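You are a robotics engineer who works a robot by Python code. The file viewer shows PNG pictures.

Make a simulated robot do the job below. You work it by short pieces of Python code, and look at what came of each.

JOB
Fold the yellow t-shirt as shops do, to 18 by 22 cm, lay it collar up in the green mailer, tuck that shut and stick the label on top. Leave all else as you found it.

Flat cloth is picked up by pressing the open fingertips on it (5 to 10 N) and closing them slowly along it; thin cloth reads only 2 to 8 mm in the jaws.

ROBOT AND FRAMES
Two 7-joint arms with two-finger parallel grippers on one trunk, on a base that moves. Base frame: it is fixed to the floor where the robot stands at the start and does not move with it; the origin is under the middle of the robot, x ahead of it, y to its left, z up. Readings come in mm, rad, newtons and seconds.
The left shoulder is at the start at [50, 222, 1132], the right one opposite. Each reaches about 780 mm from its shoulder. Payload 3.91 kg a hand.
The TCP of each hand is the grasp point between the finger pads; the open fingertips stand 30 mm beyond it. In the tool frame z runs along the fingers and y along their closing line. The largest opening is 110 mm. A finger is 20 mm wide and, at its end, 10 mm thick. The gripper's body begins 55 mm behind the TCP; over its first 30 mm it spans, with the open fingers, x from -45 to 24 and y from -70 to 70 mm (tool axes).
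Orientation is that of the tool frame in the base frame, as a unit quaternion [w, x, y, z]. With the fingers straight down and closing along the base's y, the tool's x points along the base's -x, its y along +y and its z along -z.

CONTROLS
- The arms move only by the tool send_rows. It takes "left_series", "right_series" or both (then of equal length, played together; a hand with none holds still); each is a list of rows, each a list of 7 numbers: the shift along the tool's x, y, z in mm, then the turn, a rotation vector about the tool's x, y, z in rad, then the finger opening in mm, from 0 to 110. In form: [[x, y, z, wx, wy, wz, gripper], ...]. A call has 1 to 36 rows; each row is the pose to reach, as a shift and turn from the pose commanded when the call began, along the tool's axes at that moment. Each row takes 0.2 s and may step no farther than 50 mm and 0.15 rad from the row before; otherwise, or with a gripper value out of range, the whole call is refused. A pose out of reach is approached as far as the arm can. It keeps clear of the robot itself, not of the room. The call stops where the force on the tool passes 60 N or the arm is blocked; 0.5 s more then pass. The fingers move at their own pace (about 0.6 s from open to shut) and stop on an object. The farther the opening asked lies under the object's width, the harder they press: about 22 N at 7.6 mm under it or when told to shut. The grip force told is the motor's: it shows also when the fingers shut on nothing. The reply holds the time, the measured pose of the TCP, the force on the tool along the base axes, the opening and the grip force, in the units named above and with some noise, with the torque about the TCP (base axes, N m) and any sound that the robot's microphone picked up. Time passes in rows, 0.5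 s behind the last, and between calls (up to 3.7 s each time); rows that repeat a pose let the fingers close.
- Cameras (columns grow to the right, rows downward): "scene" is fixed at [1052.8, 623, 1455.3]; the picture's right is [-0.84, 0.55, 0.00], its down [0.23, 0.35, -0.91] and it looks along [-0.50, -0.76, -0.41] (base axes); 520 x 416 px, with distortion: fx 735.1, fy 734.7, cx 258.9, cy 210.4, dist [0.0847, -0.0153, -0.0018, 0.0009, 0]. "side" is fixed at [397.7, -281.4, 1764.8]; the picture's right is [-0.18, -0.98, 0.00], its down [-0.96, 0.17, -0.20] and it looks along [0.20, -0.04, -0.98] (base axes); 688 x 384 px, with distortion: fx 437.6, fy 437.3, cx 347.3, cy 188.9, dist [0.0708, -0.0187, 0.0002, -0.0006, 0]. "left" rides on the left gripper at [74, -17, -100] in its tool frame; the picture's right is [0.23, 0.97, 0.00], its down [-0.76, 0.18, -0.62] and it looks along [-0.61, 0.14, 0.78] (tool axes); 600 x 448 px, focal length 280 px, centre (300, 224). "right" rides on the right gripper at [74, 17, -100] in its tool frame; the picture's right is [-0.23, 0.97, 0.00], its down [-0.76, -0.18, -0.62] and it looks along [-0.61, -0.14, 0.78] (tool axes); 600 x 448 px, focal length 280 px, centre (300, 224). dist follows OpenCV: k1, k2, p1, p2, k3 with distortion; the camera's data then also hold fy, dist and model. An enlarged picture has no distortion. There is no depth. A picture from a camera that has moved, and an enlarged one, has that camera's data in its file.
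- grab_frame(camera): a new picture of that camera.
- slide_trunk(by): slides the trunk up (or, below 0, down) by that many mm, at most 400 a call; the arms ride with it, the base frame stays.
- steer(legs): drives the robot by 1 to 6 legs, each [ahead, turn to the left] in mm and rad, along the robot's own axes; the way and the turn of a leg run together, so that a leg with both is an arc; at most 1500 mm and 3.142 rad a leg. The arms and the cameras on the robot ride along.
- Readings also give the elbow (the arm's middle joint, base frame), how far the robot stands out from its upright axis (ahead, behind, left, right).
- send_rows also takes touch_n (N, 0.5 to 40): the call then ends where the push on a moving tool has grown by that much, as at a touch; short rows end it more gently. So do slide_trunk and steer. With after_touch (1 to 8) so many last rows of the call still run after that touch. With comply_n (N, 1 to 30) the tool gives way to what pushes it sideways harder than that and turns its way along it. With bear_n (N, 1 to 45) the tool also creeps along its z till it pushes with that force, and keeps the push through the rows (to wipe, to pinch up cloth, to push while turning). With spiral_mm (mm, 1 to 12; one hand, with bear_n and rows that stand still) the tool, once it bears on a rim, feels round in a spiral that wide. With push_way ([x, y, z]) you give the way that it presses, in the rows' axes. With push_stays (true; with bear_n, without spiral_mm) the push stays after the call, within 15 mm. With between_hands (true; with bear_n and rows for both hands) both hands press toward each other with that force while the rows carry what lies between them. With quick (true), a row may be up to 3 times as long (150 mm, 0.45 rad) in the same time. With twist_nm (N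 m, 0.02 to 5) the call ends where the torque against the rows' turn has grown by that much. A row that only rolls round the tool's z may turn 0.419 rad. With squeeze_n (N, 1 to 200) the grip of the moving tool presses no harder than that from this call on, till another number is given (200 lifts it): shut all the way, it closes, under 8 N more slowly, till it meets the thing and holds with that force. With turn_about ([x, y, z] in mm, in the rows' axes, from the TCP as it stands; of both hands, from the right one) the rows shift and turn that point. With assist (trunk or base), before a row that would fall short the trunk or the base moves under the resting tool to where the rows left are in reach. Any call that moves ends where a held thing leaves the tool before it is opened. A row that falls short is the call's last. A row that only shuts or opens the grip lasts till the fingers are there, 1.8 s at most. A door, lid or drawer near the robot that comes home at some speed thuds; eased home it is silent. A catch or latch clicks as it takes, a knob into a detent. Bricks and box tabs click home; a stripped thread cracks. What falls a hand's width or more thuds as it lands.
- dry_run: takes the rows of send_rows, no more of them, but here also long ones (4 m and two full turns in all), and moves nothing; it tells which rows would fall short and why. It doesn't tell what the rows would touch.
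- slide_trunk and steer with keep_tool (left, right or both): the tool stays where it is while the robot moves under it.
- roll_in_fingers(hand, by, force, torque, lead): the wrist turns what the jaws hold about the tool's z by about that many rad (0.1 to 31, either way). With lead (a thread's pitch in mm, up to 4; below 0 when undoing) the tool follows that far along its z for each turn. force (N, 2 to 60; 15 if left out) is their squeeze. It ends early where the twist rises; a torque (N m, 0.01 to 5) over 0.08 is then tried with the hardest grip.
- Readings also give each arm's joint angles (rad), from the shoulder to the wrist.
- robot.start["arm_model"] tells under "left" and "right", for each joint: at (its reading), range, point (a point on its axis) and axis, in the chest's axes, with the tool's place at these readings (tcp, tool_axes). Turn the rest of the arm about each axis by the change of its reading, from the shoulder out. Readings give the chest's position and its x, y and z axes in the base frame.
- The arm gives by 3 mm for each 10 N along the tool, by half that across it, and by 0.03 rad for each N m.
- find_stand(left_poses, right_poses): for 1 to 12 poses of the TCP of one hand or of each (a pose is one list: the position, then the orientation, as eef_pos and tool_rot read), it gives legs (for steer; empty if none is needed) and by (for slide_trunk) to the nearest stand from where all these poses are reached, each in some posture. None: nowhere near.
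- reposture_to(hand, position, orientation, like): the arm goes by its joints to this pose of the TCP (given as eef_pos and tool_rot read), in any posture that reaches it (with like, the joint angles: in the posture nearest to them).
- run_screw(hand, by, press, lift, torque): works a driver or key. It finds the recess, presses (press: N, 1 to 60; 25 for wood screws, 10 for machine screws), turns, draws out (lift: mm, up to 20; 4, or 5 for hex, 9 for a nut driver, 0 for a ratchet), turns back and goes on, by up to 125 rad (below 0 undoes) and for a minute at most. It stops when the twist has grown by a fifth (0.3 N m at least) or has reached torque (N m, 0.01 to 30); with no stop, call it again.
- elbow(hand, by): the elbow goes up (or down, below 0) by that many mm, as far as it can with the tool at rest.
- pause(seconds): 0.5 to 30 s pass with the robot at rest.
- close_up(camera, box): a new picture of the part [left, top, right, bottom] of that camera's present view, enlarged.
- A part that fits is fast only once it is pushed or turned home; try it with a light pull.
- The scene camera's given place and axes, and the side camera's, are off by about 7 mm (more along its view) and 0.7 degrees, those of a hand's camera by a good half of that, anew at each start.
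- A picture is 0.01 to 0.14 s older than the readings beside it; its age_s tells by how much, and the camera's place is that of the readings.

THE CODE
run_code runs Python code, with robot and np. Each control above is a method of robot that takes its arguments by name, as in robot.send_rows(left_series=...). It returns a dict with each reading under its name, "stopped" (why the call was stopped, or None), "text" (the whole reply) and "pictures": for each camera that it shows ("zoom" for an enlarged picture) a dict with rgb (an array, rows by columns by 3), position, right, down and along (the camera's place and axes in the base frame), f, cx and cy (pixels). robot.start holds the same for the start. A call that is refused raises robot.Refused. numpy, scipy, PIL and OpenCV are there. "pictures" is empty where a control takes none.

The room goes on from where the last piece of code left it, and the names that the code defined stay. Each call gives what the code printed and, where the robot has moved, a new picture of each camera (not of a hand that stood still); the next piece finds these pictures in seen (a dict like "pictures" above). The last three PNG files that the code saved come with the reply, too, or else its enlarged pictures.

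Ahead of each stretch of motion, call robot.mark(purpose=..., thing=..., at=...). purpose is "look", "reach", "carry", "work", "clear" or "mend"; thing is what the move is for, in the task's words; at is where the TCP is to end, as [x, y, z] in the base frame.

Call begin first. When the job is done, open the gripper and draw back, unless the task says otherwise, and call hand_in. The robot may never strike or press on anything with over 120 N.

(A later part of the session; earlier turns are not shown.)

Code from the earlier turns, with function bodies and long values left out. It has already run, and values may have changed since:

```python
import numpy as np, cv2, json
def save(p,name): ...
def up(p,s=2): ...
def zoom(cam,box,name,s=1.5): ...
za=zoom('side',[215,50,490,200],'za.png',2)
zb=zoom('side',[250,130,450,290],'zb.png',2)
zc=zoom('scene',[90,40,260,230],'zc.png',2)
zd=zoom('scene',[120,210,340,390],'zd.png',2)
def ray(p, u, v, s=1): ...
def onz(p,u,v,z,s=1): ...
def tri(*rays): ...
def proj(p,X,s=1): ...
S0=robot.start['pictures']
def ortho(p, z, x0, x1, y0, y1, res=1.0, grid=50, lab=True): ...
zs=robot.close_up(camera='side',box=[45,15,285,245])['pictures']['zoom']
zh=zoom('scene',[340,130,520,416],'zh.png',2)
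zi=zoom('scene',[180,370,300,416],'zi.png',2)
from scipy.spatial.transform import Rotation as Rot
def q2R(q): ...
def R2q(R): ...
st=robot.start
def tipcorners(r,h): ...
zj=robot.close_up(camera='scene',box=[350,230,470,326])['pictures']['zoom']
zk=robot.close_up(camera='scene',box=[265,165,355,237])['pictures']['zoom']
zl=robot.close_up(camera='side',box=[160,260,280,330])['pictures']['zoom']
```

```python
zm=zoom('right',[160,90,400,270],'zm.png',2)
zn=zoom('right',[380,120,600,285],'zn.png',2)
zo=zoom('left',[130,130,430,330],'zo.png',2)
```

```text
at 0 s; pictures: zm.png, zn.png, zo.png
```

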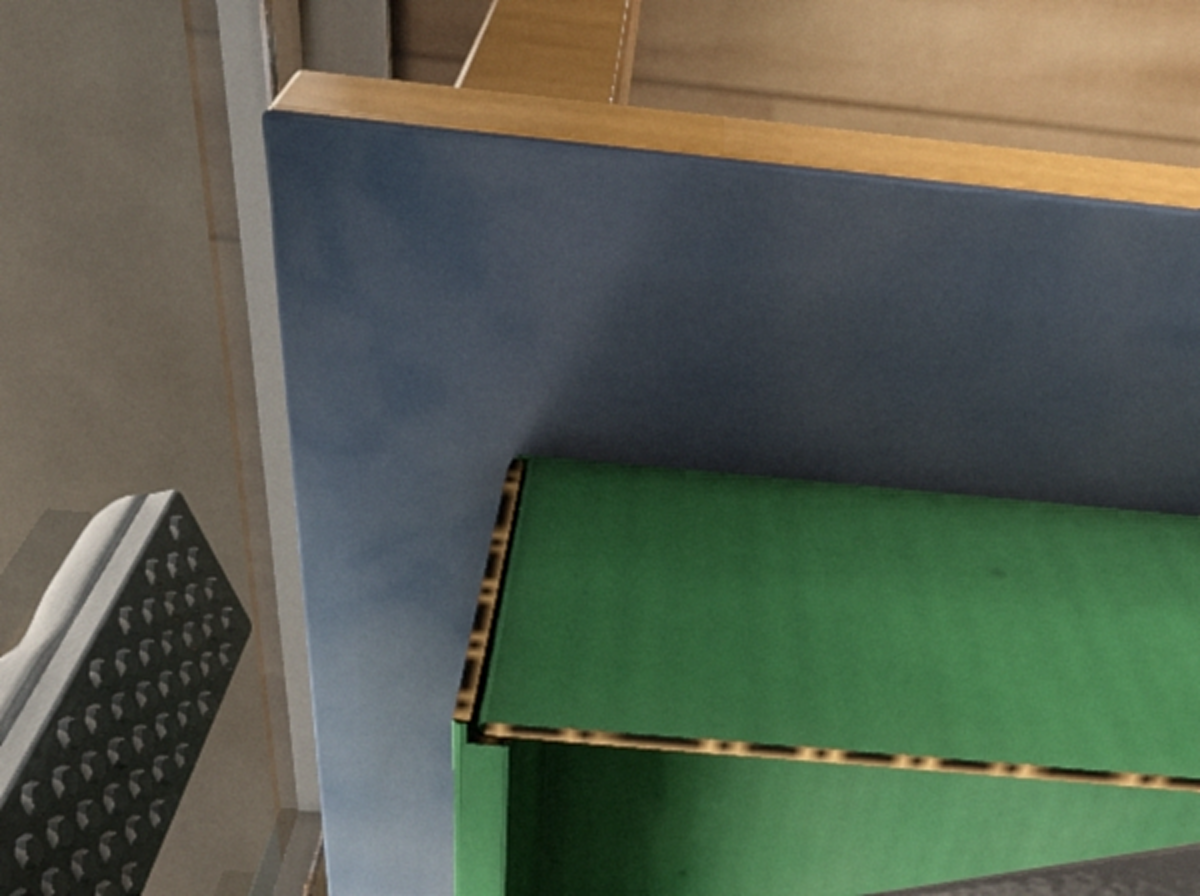

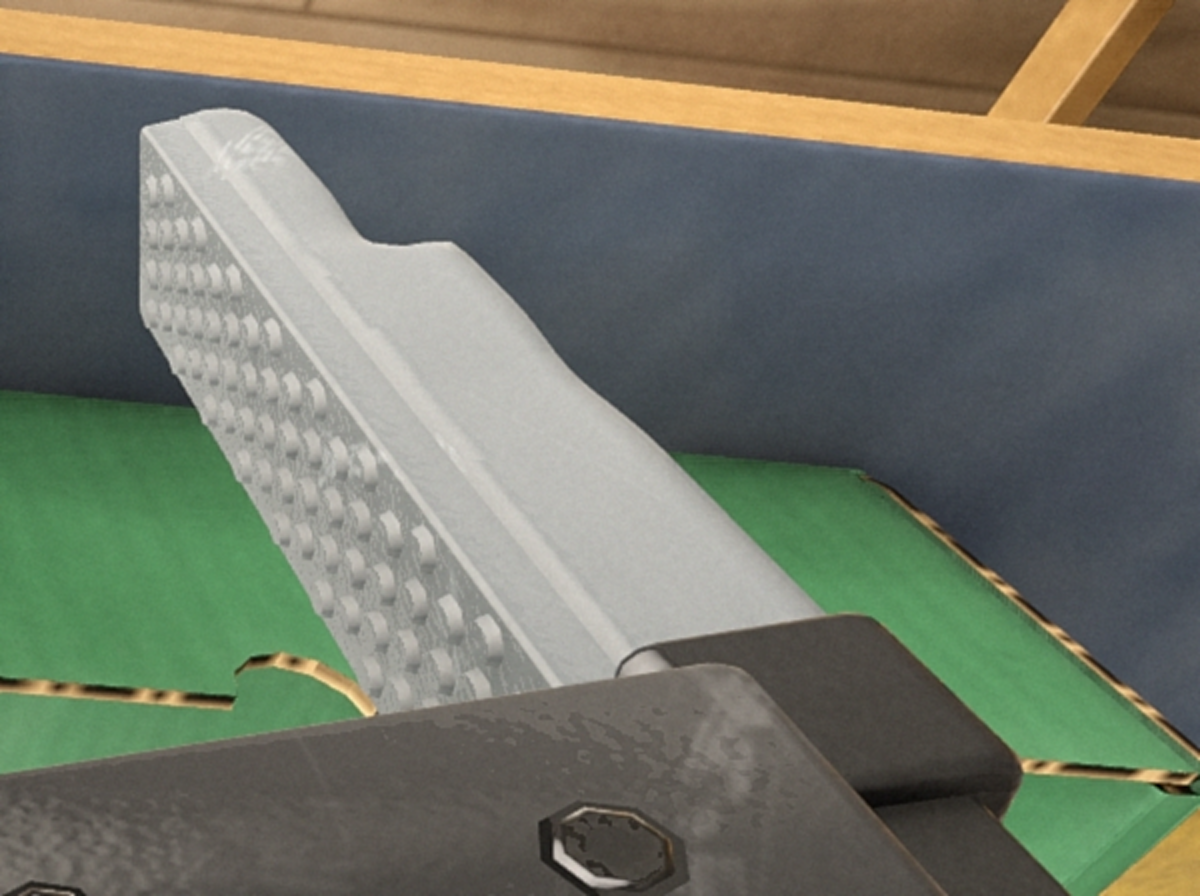

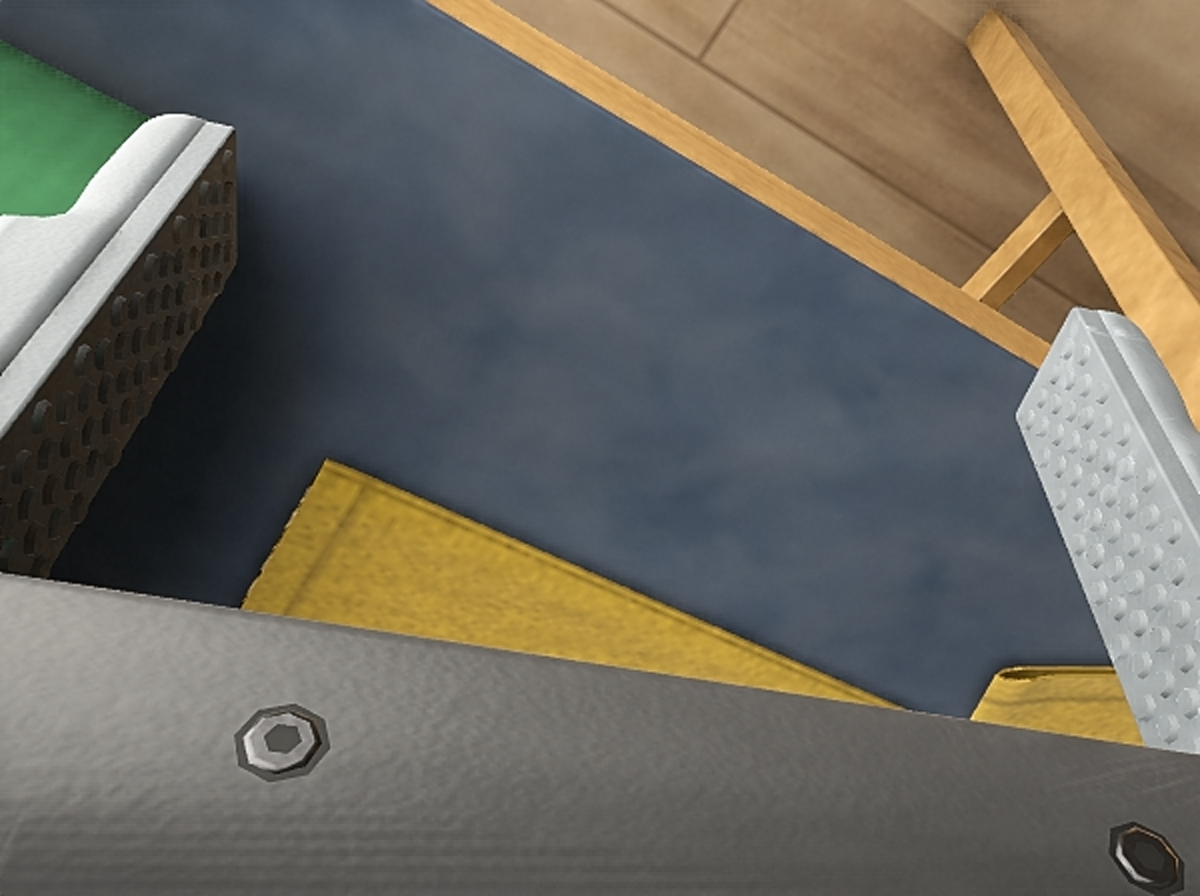

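```python
from scipy.optimize import least_squares
CAMS=['scene','side','left','right']
corr={c:np.zeros(6) for c in CAMS}
def fix(p,cam,c=None):
    c=corr[cam] if c is None else c
    A=np.stack([p['right'],p['down'],p['along']],1)
    U,_,Vt=np.linalg.svd(A);A=U@Vt
    q=dict(p); q['position']=p['position']+A@c[:3]
    B=A@Rot.from_rotvec(c[3:]).as_matrix()
    q['right'],q['down'],q['along']=B[:,0],B[:,1],B[:,2]
    return q
OBS=[] # (cam,pic,u,v,s,key or X,sigma_mm)
def ob(cam,p,u,v,s,k,sig=0.7): OBS.append((cam,{a:b for a,b in p.items() if a!='rgb'},u,v,s,k,sig))
L=tipcorners(st,'left');Rr=tipcorners(st,'right')
ob('scene',zj,173,429,2,L[(-1,-1,0)]);ob('scene',zj,262,399,2,L[(-1,1,0)]);ob('scene',zj,659,735,2,L[(1,-1,0)])
ob('scene',zk,226,453,2,Rr[(-1,-1,0)]);ob('scene',zk,325,427,2,Rr[(-1,1,0)]);ob('scene',zk,650,703,2,Rr[(1,-1,0)])
ob('side',zl,873,405,2,(L[(-1,1,10)]+L[(-1,-1,10)])/2,1.0)
ob('left',zo,235,127,2,L[(-1,1,0)],0.4);ob('left',zo,237,264,2,L[(-1,-1,0)],0.4);ob('left',zo,1075,307,2,L[(1,1,0)],0.4);ob('left',zo,1016,417,2,L[(1,-1,0)],0.4)
ob('right',zm,177,489,2,Rr[(-1,1,0)],0.4);ob('right',zm,252,627,2,Rr[(-1,-1,0)],0.4);ob('right',zn,141,130,2,Rr[(1,1,0)],0.4);ob('right',zn,140,311,2,Rr[(1,-1,0)],0.4)
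ob('side',zb,247,605,2,'FLt',1);ob('scene',zd,915,466,2,'FLt',1)
ob('side',zb,951,715,2,'FRt',1);ob('scene',zd,685,77,2,'FRt',1);ob('right',zm,452,720,2,'FRt',1)
ob('side',zb,355,38,2,'BLt',1.5);ob('scene',zd,103,566,2,'BLt',1.5)
ob('side',za,43,209,2,'wLo',1);ob('scene',zc,345,733,2,'wLo',1)
ob('side',za,243,203,2,'wLi',1);ob('scene',zc,318,555,2,'wLi',1)
ob('side',zb,190,421,2,'hem',1);ob('scene',zi,792,571,2,'hem',1.5);ob('left',zo,326,459,2,'hem',1)
ob('right',zm,264,112,2,'tabFR',1);ob('scene',zd,797,205,2,'tabFR',1)
ob('right',zn,866,472,2,'FLb',1.5);ob('scene',zd,903,688,2,'FLb',1.5)
ob('left',zo,1000,670,2,'cuffN',1.5)
uv=proj(zs,[616,167,785])[0]; ob('side',zs,uv[0],uv[1],1,'cuffN',1.5)
def BA(verbose=True):
    keys=sorted({o[5] for o in OBS if isinstance(o[5],str)})
    x0=[np.concatenate([corr[c][:3],corr[c][3:]*1000]) for c in CAMS]
    for k in keys: x0.append(tri(*[ray(fix(o[1],o[0]),o[2],o[3],o[4]) for o in OBS if isinstance(o[5],str) and o[5]==k])[0])
    x0=np.concatenate(x0)
    def res(x,det=False):
        cs={c:np.concatenate([x[6*i:6*i+3],x[6*i+3:6*i+6]/1000]) for i,c in enumerate(CAMS)}
        P={k:x[24+3*i:27+3*i] for i,k in enumerate(keys)}
        r=[];dd=[]
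        for cam,p,u,v,s,k,sig in OBS:
            X=P[k] if isinstance(k,str) else k
            q=fix(p,cam,cs[cam]);o,d=ray(q,u,v,s)
            e=(X-o)-d*((X-o)@d); r+=list(e/sig); dd.append((cam,k if isinstance(k,str) else 'known',round(float(np.linalg.norm(e)),1)))
        for c in CAMS:
            f=1 if c in('scene','side') else 0.55
            r+=list(cs[c][:3]/(np.array([4.5,4.5,7])*f))+list(cs[c][3:]/(0.008*f))
        if det: return cs,P,dd
        return np.array(r)
    s=least_squares(res,x0,loss='soft_l1',f_scale=2)
    cs,P,dd=res(s.x,True); corr.update(cs)
    if verbose:
        for c in CAMS: print(c,cs[c][:3],np.degrees(cs[c][3:]).round(2).tolist())
        for k in P: print(k,P[k])
        print(dd)
    return P
PTS=BA()
```

```text
scene [ 3.5  0.9 -1.8] [0.72, -0.04, -0.3]
side [ -2.2   0.4 -11.3] [0.06, -0.09, 0.49]
left [ 2.3 -3.8  0.5] [0.08, 0.16, -0.23]
right [ 0.7 -1.3  1. ] [-0.02, 0.08, -0.05]
BLt [ 713.6 -190.8  886.2]
FLb [ 473.7 -109.1  800. ]
FLt [ 474.2 -107.2  885.6]
FRt [ 375.4 -389.   885.3]
cuffN [618.  168.3 802.2]
hem [570.9 -77.2 803.1]
tabFR [ 303.6 -411.3  799.3]
wLi [ 710.  -200.9 1127.6]
wLo [ 733.2 -133.2 1101.7]
[('scene', 'known', 0.7), ('scene', 'known', 0.9), ('scene', 'known', 0.7), ('scene', 'known', 0.2), ('scene', 'known', 0.2), ('scene', 'known', 0.7), ('side', 'known', 0.6), ('left', 'known', 0.1), ('left', 'known', 0.4), ('left', 'known', 0.4), ('left', 'known', 0.1), ('right', 'known', 0.3), ('right', 'known', 0.4), ('right', 'known', 0.7), ('right', 'known', 0.5), ('side', 'FLt', 0.0), ('scene', 'FLt', 0.0), ('side', 'FRt', 0.3), ('scene', 'FRt', 0.1), ('right', 'FRt', 0.3), ('side', 'BLt', 1.3), ('scene', 'BLt', 1.3), ('side', 'wLo', 0.2), ('scene', 'wLo', 0.2), ('side', 'wLi', 0.4), ('scene', 'wLi', 0.4), ('side',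 'hem', 0.1), ('scene', 'hem', 0.4), ('left', 'hem', 0.1), ('right', 'tabFR', 0.1), ('scene', 'tabFR', 0.1), ('right', 'FLb', 0.1), ('scene', 'FLb', 0.1), ('left', 'cuffN', 0.4), ('side', 'cuffN', 0.4)]
at 0 s; pictures: none, as the robot has not moved
```

```python
TZ=800.
sd=fix(S0['side'],'side')
e1=onz(fix(S0['left'],'left'),50,0,TZ); 
print('edge pts',onz(fix(zo,'left'),427,0,TZ,2),onz(fix(zo,'left'),1038,369,TZ,2),onz(fix(zm,'right'),264,112,TZ,2),onz(fix(zn,'right'),1199,181,TZ,2), onz(sd,17,251,TZ))
a=onz(fix(zm,'right'),264,112,TZ,2);b=onz(fix(zo,'left'),1038,369,TZ,2)
print(np.degrees(np.arctan2(-(b-a)[0],(b-a)[1])))
a=PTS['FRt'];b=PTS['FLt'];print(np.degrees(np.arctan2(-(b-a)[0],(b-a)[1])))
TH=np.radians(-19.0)
RT=Rot.from_euler('z',TH).as_matrix()   # table->base
def B(p): return np.array(p,float)@RT.T
def T(p): return np.array(p,float)@RT
def orthoT(p,z,u0,u1,v0,v1,res=1.0,grid=50):
    q=dict(p)
    for k in('position','right','down','along'): q[k]=T(p[k])
    return ortho(q,z,u0,u1,v0,v1,res,grid)
save(orthoT(sd,TZ,250,1200,-450,700,1.0),'o1.png')
save(orthoT(fix(zs,'side'),TZ+3,420,1030,40,620,0.5),'o2.png')
for k in PTS: print(k,T(PTS[k]))
```

```text
edge pts [424.1 -60.3 800. ] [489.8 124.9 800. ] [ 303.6 -411.2  800. ] [419.2 -71.1 800. ] [591.8 408.6 800. ]
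-19.162788522382392
-19.329540425531572
BLt [736.9  52.  886.2]
FLb [483.4  51.  800. ]
FLt [483.3  53.1 885.6]
FRt [ 481.6 -245.6  885.3]
cuffN [529.6 360.3 802.2]
hem [564.9 112.9 803.1]
tabFR [ 421.  -290.   799.3]
wLi [ 736.7   41.2 1127.6]
wLo [ 736.6  112.7 1101.7]
at 0 s; pictures: o1.png, o2.png
```

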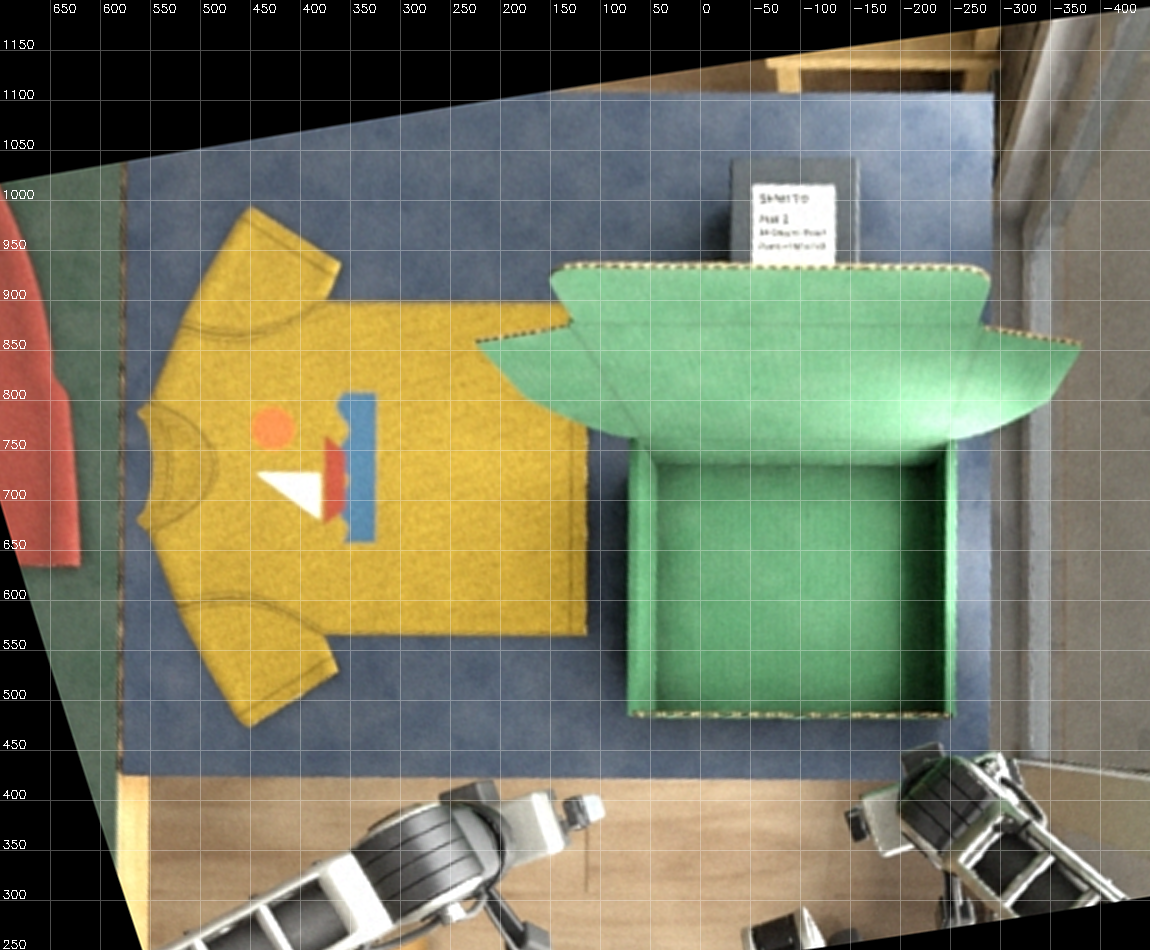

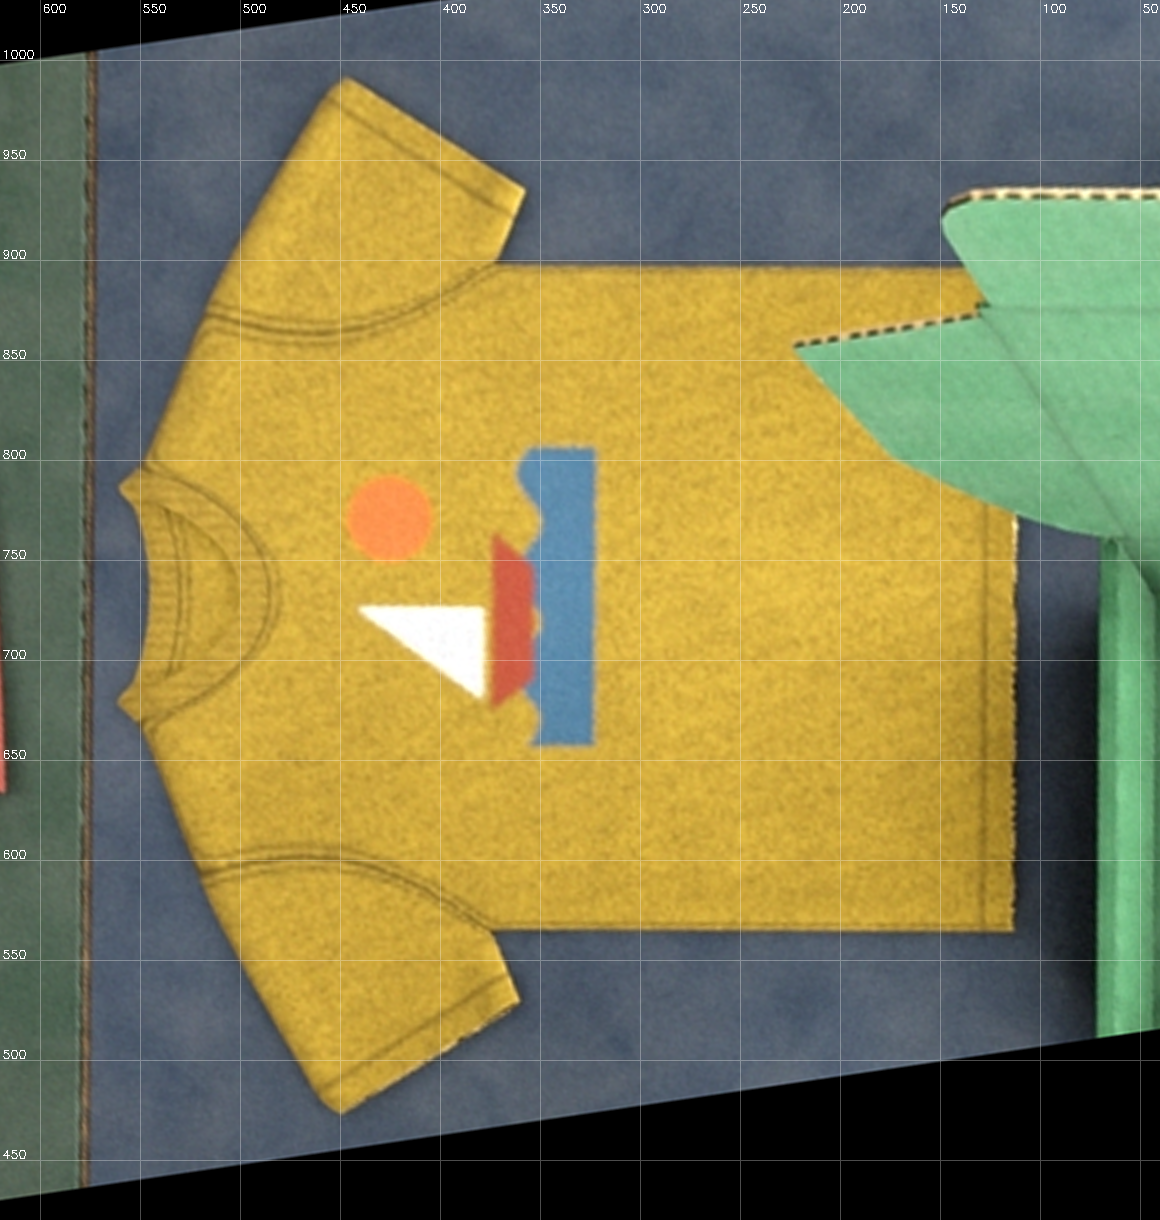

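```python
l0=fix(S0['left'],'left');r0=fix(S0['right'],'right')
for n,p,uv in (('blue FL leg',l0,(378,124)),('green leg',l0,(476,40)),('leg3',l0,(575,143)),('blue FR leg',r0,(287,42)),('FL leg from right',r0,(516,77))):
    print(n,T(onz(p,*uv,0)))
def ony(p,u,v,y,s=1):
    o,d=ray(p,u,v,s); return o+d*(y-o[1])/d[1]
h=fix(zh,'scene')
for uv in ((1035,335),(990,385),(895,578),(925,572),(845,718),(797,830)):
    print(uv,[ony(h,*uv,y,2) for y in(-33,-50)])
for uv in ((1002,618),(920,772),(890,830)):
    print('near',uv,[ony(h,*uv,y,2) for y in(33,50)])
zp=zoom('left',[380,0,600,165],'zp.png',1.5)
zq=zoom('left',[440,230,600,448],'zq.png',1.5)
zr=zoom('side',[0,200,330,384],'zr.png',1.8)
```

```text
blue FL leg [465.8 530.3   0. ]
green leg [ 96.6 612.9   0. ]
leg3 [ 104.2 1241.     0. ]
blue FR leg [ 443.7 -254.9    0. ]
FL leg from right [460.  520.8   0. ]
(1035, 335) [array([126.9, -33. , 931.9]), array([103.1, -50. , 918.4])]
(990, 385) [array([158.9, -33. , 910.1]), array([135.9, -50. , 896.1])]
(895, 578) [array([215.2, -33. , 806.4]), array([193.6, -50. , 789.7])]
(925, 572) [array([190.4, -33. , 801.7]), array([168.2, -50. , 784.9])]
(845, 718) [array([241. , -33. , 723.4]), array([220.1, -50. , 704.5])]
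(797, 830) [array([269.1, -33. , 657.8]), array([248.9, -50. , 637.2])]
near (1002, 618) [array([208.2,  33. , 815.2]), array([232.4,  50. , 833.5])]
near (920, 772) [array([256.4,  33. , 735.8]), array([279.1,  50. , 756.4])]
near (890, 830) [array([274. ,  33. , 705.3]), array([296.2,  50. , 726.8])]
at 0 s; pictures: zp.png, zq.png, zr.png
```

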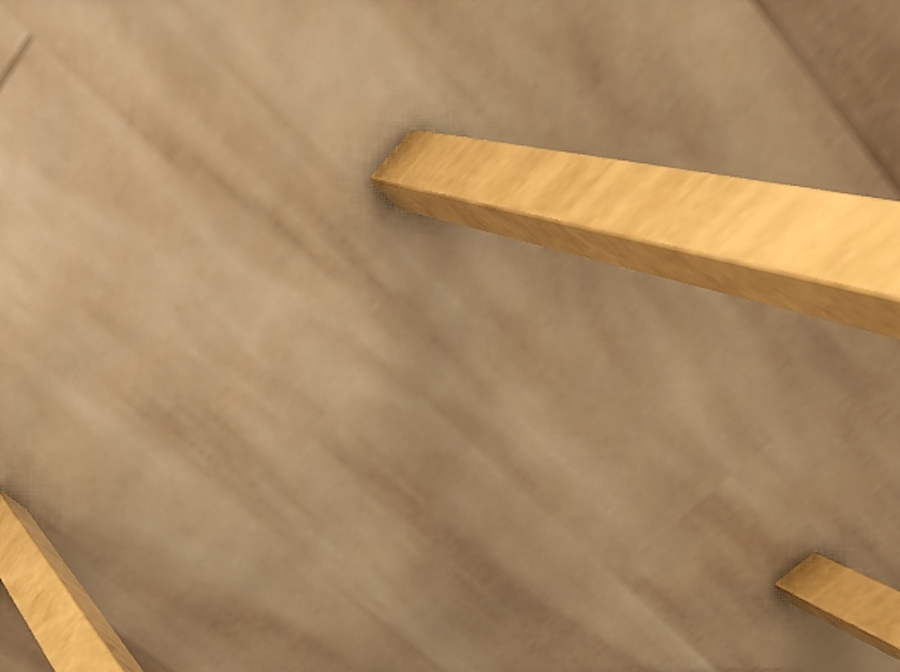

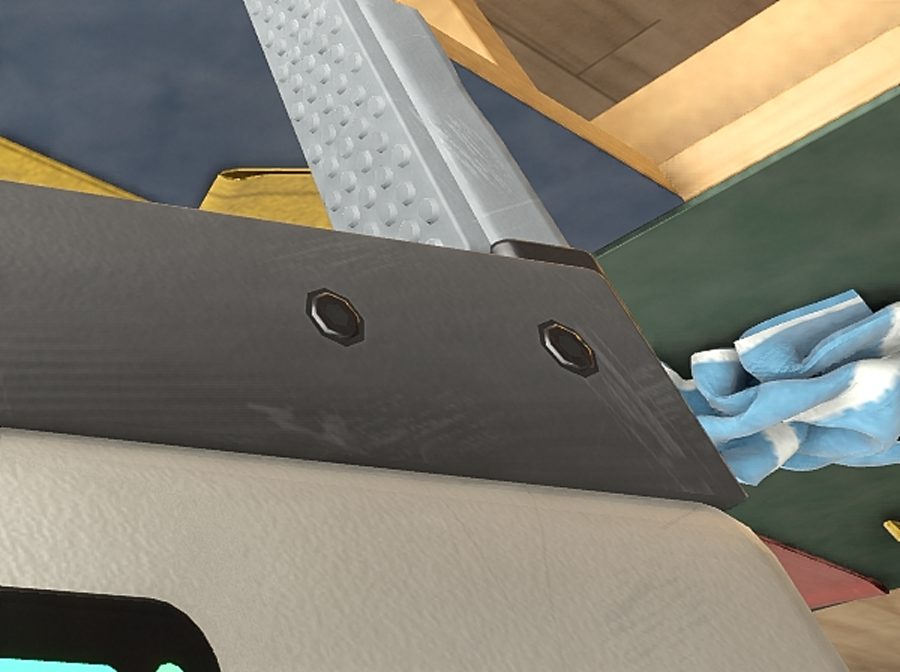

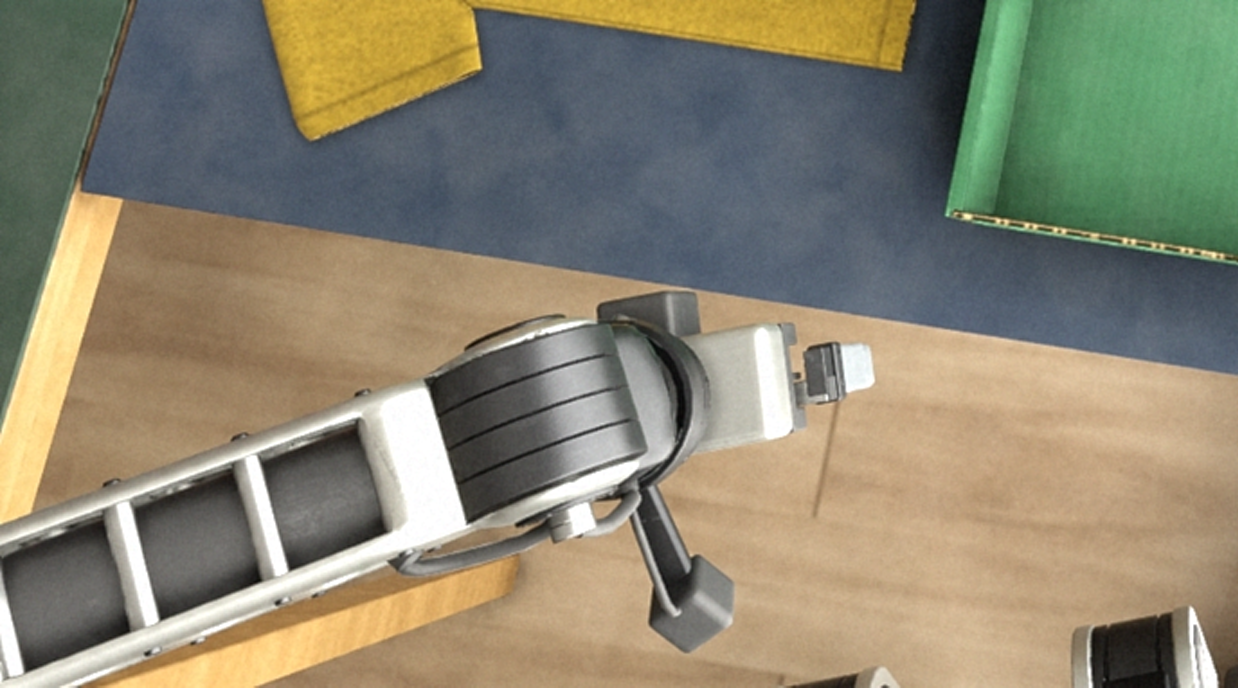

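```python
zt=zoom('side',[200,290,440,384],'zt.png',2)
zu=zoom('scene',[280,0,520,200],'zu.png',2)
im=up(S0['side'],2).copy()
for X in ([0,0,0],[290,0,0],[290,250,0],[290,-250,0],[290,0,250],[290,250,250],[290,-250,250],[278,0,665],[330,0,550],[0,0,1132],[200,0,1400]):
    uv=proj(sd,X,2)[0];print(X,uv/2)
    cv2.circle(im,tuple(int(a) for a in uv),4,(255,0,0),-1)
save(im,'o1.png')
```

```text
[0, 0, 0] [294.8 402.4]
[290, 0, 0] [283.3 321.4]
[290, 250, 0] [218.5 334.5]
[290, -250, 0] [346.7 308.8]
[290, 0, 250] [272.2 328.4]
[290, 250, 250] [196.1 344. ]
[290, -250, 250] [346.4 313.6]
[278, 0, 665] [242.9 352.6]
[330, 0, 550] [250.7 325. ]
[0, 0, 1132] [176.7 669.5]
[200, 0, 1400] [  1.2 648.6]
at 0 s; pictures: zt.png, zu.png, o1.png
```

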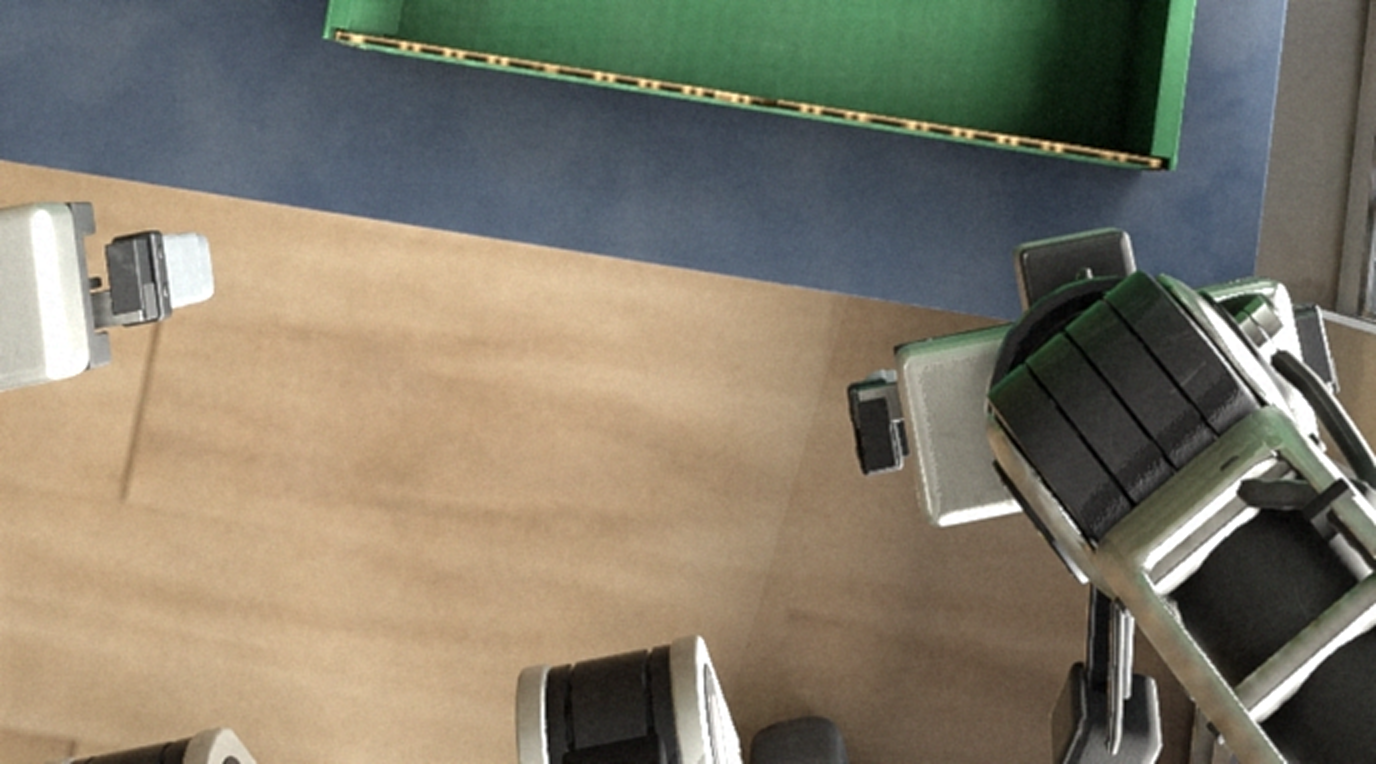

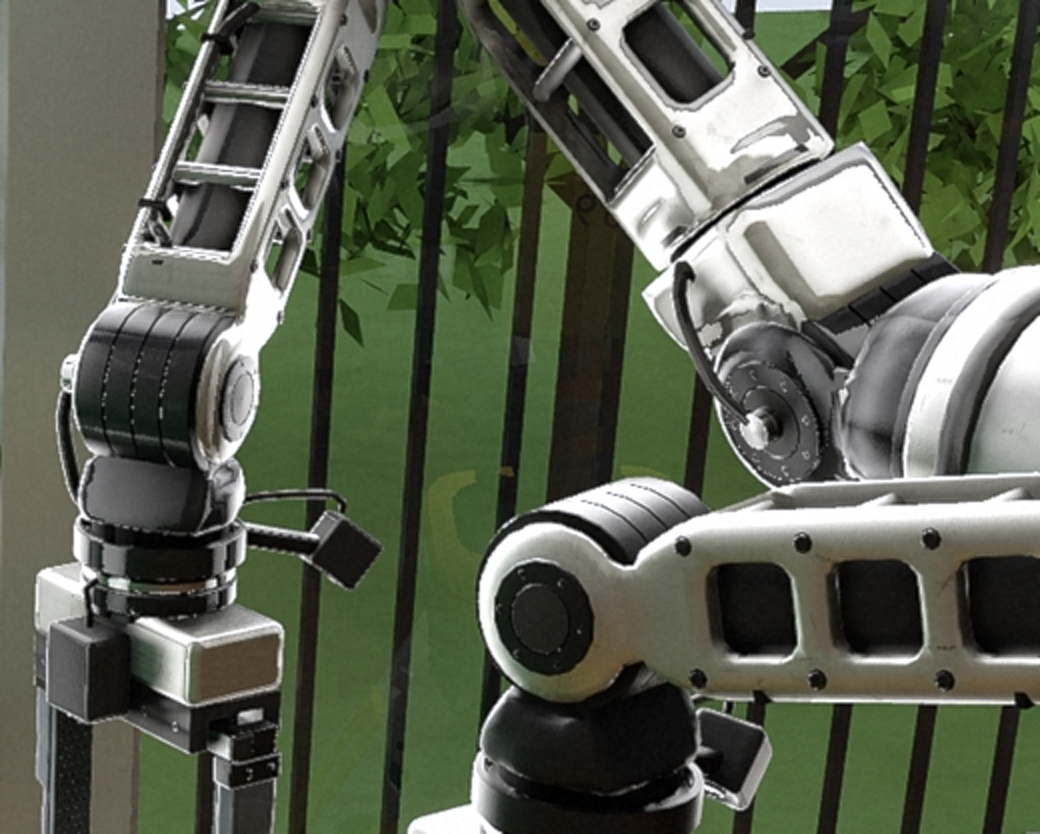

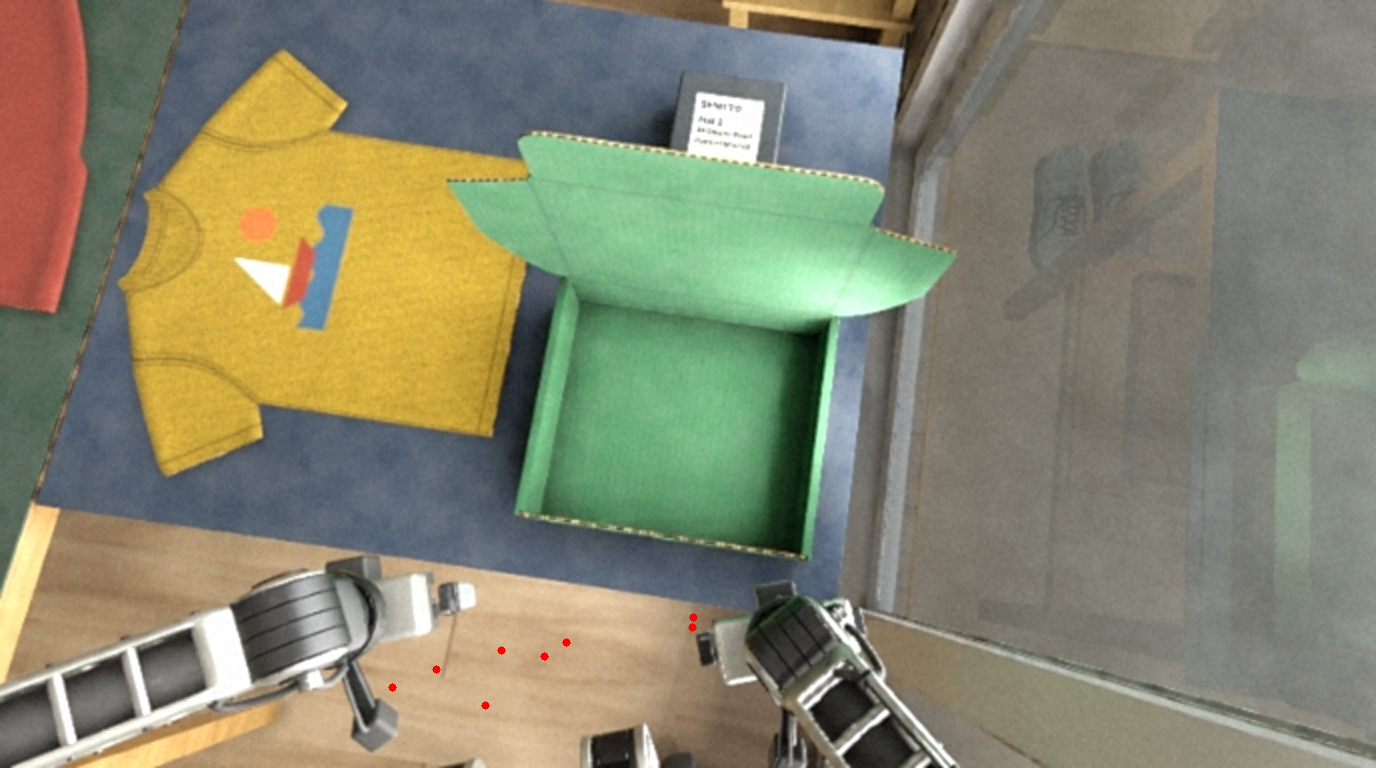

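```python
t=fix(zt,'side')
for z in (300,400,500,550,600,700):
    print(z,onz(t,612,655,z,2),onz(t,140,750,z,2),onz(t,797,718,z-400,2))
for uv in ((1035,335),(990,385),(895,578),(925,572),(845,718),(797,830)):
    print(uv,[ony(h,*uv,y,2) for y in(-130,-160)])
print('wall',T(onz(sd,430,304,1000)),T(onz(sd,688,378,1000)),T(onz(sd,430,304,800)))
```

```text
300 [ 163.6 -101.4  300. ] [162.5 160.2 300. ] [  36.4 -173.  -100. ]
400 [ 179.3 -113.4  400. ] [178.3 130.4 400. ] [  55.6 -178.6    0. ]
500 [ 195.  -125.4  500. ] [194.1 100.7 500. ] [  74.7 -184.2  100. ]
550 [ 202.9 -131.4  550. ] [202.   85.8 550. ] [  84.3 -187.1  150. ]
600 [ 210.7 -137.4  600. ] [209.9  70.9 600. ] [  93.8 -189.9  200. ]
700 [ 226.4 -149.5  700. ] [225.7  41.2 700. ] [ 113.  -195.5  300. ]
(1035, 335) [array([  -9., -130.,  855.]), array([ -51.1, -160. ,  831.2])]
(990, 385) [array([  27.7, -130. ,  830. ]), array([ -12.8, -160. ,  805.2])]
(895, 578) [array([  92.3, -130. ,  711. ]), array([  54.2, -160. ,  681.5])]
(925, 572) [array([  63.8, -130. ,  705.6]), array([  24.7, -160. ,  675.9])]
(845, 718) [array([ 121.9, -130. ,  615.7]), array([  85.1, -160. ,  582.5])]
(797, 830) [array([ 154.1, -130. ,  540.5]), array([ 118.5, -160. ,  504.2])]
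wall [ 445.6 -277.6 1000. ] [ 397.5 -692.7 1000. ] [ 440.7 -314.4  800. ]
at 0 s; pictures: none, as the robot has not moved
```

```python
AM=robot.start['arm_model']
def fk(h,q):
    m=AM[h];R=np.eye(3);t=np.zeros(3);pts=[];axs=[]
    for i in range(7):
        a=np.array(m['axis'][i]);a=a/np.linalg.norm(a);p=np.array(m['point'][i])
        pts.append(R@p+t);axs.append(R@a)
        Ri=Rot.from_rotvec(a*(q[i]-m['at'][i])).as_matrix()
        t=R@(p-Ri@p)+t;R=R@Ri
    A=np.array(m['tool_axes']).T
    return R@np.array(m['tcp'])+t,R@A,np.array(pts),np.array(axs)
def ik(h,p,R,q0,it=60,stay=0.0):
    lo,hi=np.array(AM[h]['range']).T;lo=lo+.04;hi=hi-.04;q=np.clip(np.array(q0,float),lo,hi)
    for _ in range(it):
        P,Q,pts,axs=fk(h,q)
        e=np.concatenate([p-P,200*Rot.from_matrix(R@Q.T).as_rotvec()])
        if np.linalg.norm(e)<0.3: break
        J=np.vstack([np.cross(axs,P-pts).T,200*axs.T])
        free=np.ones(7,bool)
        for _k in range(3):
            Jf=J*free;dq=Jf.T@np.linalg.solve(Jf@Jf.T+100*np.eye(6),e)
            bad=((q<=lo)&(dq<0))|((q>=hi)&(dq>0))
            if not bad.any():break
            free&=~bad
        dq*=min(1,0.25/(np.abs(dq).max()+1e-9));q=np.clip(q+dq,lo,hi)
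    P,Q,pts,axs=fk(h,q)
    return q,np.linalg.norm(p-P),np.linalg.norm(Rot.from_matrix(R@Q.T).as_rotvec()),pts
RD=np.array([[-1,0,0],[0,1,0],[0,0,-1.]])
def ori(yaw=0,lu=0,lv=0):
    """tool orientation in table axes: fingers down, yaw deg about z; hand leans toward +u by lu, toward +v by lv (deg)"""
    return Rot.from_euler('x',-lv,degrees=True).as_matrix()@Rot.from_euler('y',lu,degrees=True).as_matrix()@Rot.from_euler('z',yaw,degrees=True).as_matrix()@RD
def tcp(tip,R): return np.array(tip,float)-30*R[:,2]
def test(stand,h,poses,q0=None,zc=1132.2,show=True):
    su,sv,hd=stand;Rs=Rot.from_euler('z',hd,degrees=True).as_matrix();c=np.array([su,sv,zc])
    q=np.array(AM[h]['at'] if q0 is None else q0)
    for tip,R in poses:
        q,ep,er,pts=ik(h,Rs.T@(tcp(tip,R)-c),Rs.T@R,q)
        if show: print(h,tip,'err %.0f %.2f'%(ep,er),np.round(q,2).tolist(),'elbow',Rs@pts[3]+c)
    return q
for yl,yr in((90,-90),(-90,90)):
    print('yaws',yl,yr)
    S=(150,230,0)
    test(S,'left',[((600,400,900),ori(yl/2)),((641,515,803),ori(yl)),((641,515,985),ori(yl)),((470,515,806),ori(yl,-30)),((650,515,803),ori(yl)),((480,515,970),ori(yl)),((650,515,806),ori(yl,20)),((635,330,803),ori(0)),((635,330,1040),ori(0))])
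    test(S,'right',[((560,0,950),ori(yr/2)),((641,130,803),ori(yr)),((641,130,985),ori(yr)),((470,130,806),ori(yr,-30)),((650,130,803),ori(yr)),((480,130,970),ori(yr)),((650,130,806),ori(yr,20,15)),((485,330,803),ori(0,-10)),((485,330,1040),ori(0,-10))])
```

```text
yaws 90 -90
left (600, 400, 900) err 0 0.00 [1.94, 0.65, -2.1, 1.76, -1.33, 1.23, -1.36] elbow [ 434.6  618.3 1211.6]
left (641, 515, 803) err 0 0.00 [1.76, 0.76, -2.24, 1.49, -1.37, 1.05, -0.95] elbow [ 424.4  646.5 1161.6]
left (641, 515, 985) err 0 0.00 [2.11, 0.81, -2.14, 1.52, -1.2, 1.44, -0.99] elbow [ 391.1  656.8 1234.9]
left (470, 515, 806) err 9 0.02 [1.8, 1.45, -2.53, 2.47, -2.73, 0.97, -0.13] elbow [ 250.2  746.1 1127.2]
left (650, 515, 803) err 0 0.00 [1.79, 0.71, -2.3, 1.44, -1.29, 1.02, -0.99] elbow [ 432.1  635.8 1169.4]
left (480, 515, 970) err 0 0.00 [2.48, 1.21, -2.37, 2.23, -1.3, 1.46, -0.68] elbow [ 284.1  725.4 1217.4]
left (650, 515, 806) err 0 0.00 [1.64, 0.47, -2.29, 0.92, -0.96, 1.42, -1.31] elbow [ 472.1  574.2 1138.5]
left (635, 330, 803) err 0 0.00 [1.72, 0.33, -2.17, 1.45, -1.34, 1.05, -2.13] elbow [ 485.3  533.7 1162.5]
left (635, 330, 1040) err 0 0.00 [2.12, 0.39, -1.97, 1.42, -1.05, 1.49, -2.23] elbow [ 445.2  547.2 1273. ]
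right (560, 0, 950) err 0 0.00 [-0.66, 2.53, 0.49, 1.95, 2.17, -0.99, 1.53] elbow [ 366.6 -156.5 1317.2]
right (641, 130, 803) err 83 0.26 [-1.11, 2.53, 0.72, 1.87, 1.78, -0.69, 2.61] elbow [ 431.3 -153.4 1229.8]
right (641, 130, 985) err 33 0.15 [-1.11, 2.53, 1.2, 1.7, 1.92, -1.28, 2.56] elbow [ 430.7 -149.  1238.1]
right (470, 130, 806) err 56 0.46 [-1.11, 2.53, 0.71, 2.27, 1.32, -0.73, 2.96] elbow [ 431.3 -153.5 1229.6]
right (650, 130, 803) err 86 0.26 [-1.11, 2.53, 0.72, 1.86, 1.79, -0.68, 2.59] elbow [ 431.3 -153.4 1229.8]
right (480, 130, 970) err 3 0.02 [-1.01, 2.53, 1.19, 2.16, 1.95, -1.29, 2.96] elbow [ 419.2 -149.  1260.1]
right (650, 130, 806) err 124 0.49 [-1.11, 2.53, 0.78, 1.78, 1.98, -0.95, 2.51] elbow [ 431.4 -152.7 1230.7]
right (485, 330, 803) err 171 0.47 [-1.11, 2.53, 0.91, 2.3, 1.44, -0.58, 1.62] elbow [ 431.4 -151.2 1232.9]
right (485, 330, 1040) err 116 0.47 [-0.9, 2.53, 1.33, 2.19, 1.87, -0.94, 1.64] elbow [ 401.3 -148.3 1287.4]
yaws -90 90
left (600, 400, 900) err 0 0.00 [1.84, 0.69, -1.96, 1.76, -1.41, 1.32, -2.91] elbow [ 435.1  627.  1188.1]
left (641, 515, 803) err 45 0.48 [1.89, 0.69, -2.53, 1.91, -2.15, 0.8, -2.96] elbow [ 429.7  633.6 1189.8]
left (641, 515, 985) err 69 0.64 [2.38, 0.69, -2.53, 2.12, -1.81, 1.0, -2.96] elbow [ 376.1  631.6 1292.7]
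left (470, 515, 806) err 21 0.09 [1.73, 1.23, -2.53, 2.47, -2.82, 1.11, -2.96] elbow [ 310.6  729.2 1133.6]
left (650, 515, 803) err 45 0.49 [1.88, 0.68, -2.53, 1.88, -2.15, 0.79, -2.96] elbow [ 431.6  631.2 1189.2]
left (480, 515, 970) err 59 0.45 [2.5, 0.78, -2.53, 2.47, -1.61, 1.18, -2.96] elbow [ 343.8  653.9 1298.3]
left (650, 515, 806) err 70 0.75 [1.89, 0.61, -2.53, 1.85, -1.93, 0.83, -2.96] elbow [ 443.4  612.6 1195.4]
left (635, 330, 803) err 0 0.00 [1.73, 0.32, -2.2, 1.45, -1.31, 1.03, -2.13] elbow [ 485.6  530.6 1167.3]
left (635, 330, 1040) err 0 0.00 [2.14, 0.38, -2.0, 1.42, -1.02, 1.47, -2.24] elbow [ 443.2  545.2 1277.6]
right (560, 0, 950) err 0 0.00 [-0.66, 2.53, 0.49, 1.95, 2.17, -1.0, -0.04] elbow [ 366.8 -156.5 1317.1]
right (641, 130, 803) err 83 0.26 [-1.11, 2.53, 0.72, 1.87, 1.78, -0.69, -0.53] elbow [ 431.3 -153.4 1229.8]
right (641, 130, 985) err 34 0.15 [-1.11, 2.53, 1.2, 1.7, 1.92, -1.28, -0.58] elbow [ 430.7 -149.  1238.1]
right (470, 130, 806) err 53 0.21 [-1.11, 2.53, 0.61, 2.47, 0.7, -0.86, 0.54] elbow [ 431.  -154.8 1228.1]
right (650, 130, 803) err 86 0.26 [-1.11, 2.53, 0.72, 1.86, 1.79, -0.68, -0.55] elbow [ 431.3 -153.4 1229.8]
right (480, 130, 970) err 0 0.00 [-1.09, 2.53, 1.27, 2.16, 1.9, -1.36, -0.12] elbow [ 427.5 -148.6 1245.3]
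right (650, 130, 806) err 124 0.49 [-1.11, 2.53, 0.77, 1.76, 2.02, -0.94, -0.69] elbow [ 431.4 -152.8 1230.5]
right (485, 330, 803) err 171 0.47 [-1.11, 2.53, 0.91, 2.37, 1.22, -0.6, 1.85] elbow [ 431.4 -151.3 1232.8]
right (485, 330, 1040) err 134 0.52 [-0.89, 2.53, 1.35, 2.13, 1.84, -1.01, 1.77] elbow [ 400.  -148.2 1289.2]
at 0 s; pictures: none, as the robot has not moved
```

```python
rng=np.random.default_rng(0)
lo,hi=np.array(AM['right']['range']).T
S=(150,230,0)
sols=[]
for i in range(40):
    q,ep,er,pts=ik('right',tcp((641,130,880),ori(-90))-np.array([150,230,1132.2]),ori(-90),rng.uniform(lo,hi),100)
    if ep<1 and er<0.01: sols.append(np.round(np.concatenate([q,pts[3]]),2).tolist())
for s in sorted(sols): print(s)
zv=zoom('side',[400,150,688,384],'zv.png',1.8)
zw=zoom('right',[0,0,280,330],'zw.png',1.8)
```

```text
[1.05, 0.31, -0.9, 1.48, -2.15, 1.96, -0.69, 306.44, -298.5, -131.93]
[1.07, 0.32, -0.92, 1.48, -2.13, 1.95, -0.68, 307.5, -301.31, -128.17]
[1.07, 0.32, -0.92, 1.48, 1.02, -1.95, 2.47, 307.55, -301.43, -127.98]
[1.08, 0.33, -0.95, 1.49, 1.04, -1.93, 2.48, 308.57, -304.17, -124.13]
[1.08, 0.33, -0.94, 1.49, 1.03, -1.93, 2.47, 308.36, -303.86, -124.79]
[1.09, 0.34, -0.97, 1.48, -2.09, 1.92, -0.66, 309.43, -306.28, -120.9]
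[1.21, 0.4, -1.15, 1.48, -1.94, 1.8, -0.6, 315.79, -321.81, -91.77]
[1.5, 0.46, -1.58, 1.48, -1.63, 1.53, -0.54, 325.07, -336.04, -19.17]
[1.76, 0.41, -1.96, 1.49, -1.36, 1.28, -0.56, 326.5, -324.08, 46.48]
[1.85, 0.37, -2.1, 1.48, 1.89, -1.19, 2.55, 325.37, -313.79, 69.08]
[1.95, 0.3, -2.26, 1.48, 2.04, -1.08, 2.5, 322.53, -296.46, 95.93]
[2.0, 0.26, -2.35, 1.48, -1.01, 1.02, -0.68, 320.35, -285.05, 109.31]
[2.0, 0.26, -2.35, 1.49, -1.01, 1.02, -0.68, 320.23, -284.97, 109.67]
[2.03, 0.23, -2.4, 1.48, -0.95, 0.99, -0.71, 318.74, -277.24, 117.21]
at 0 s; pictures: zv.png, zw.png
```

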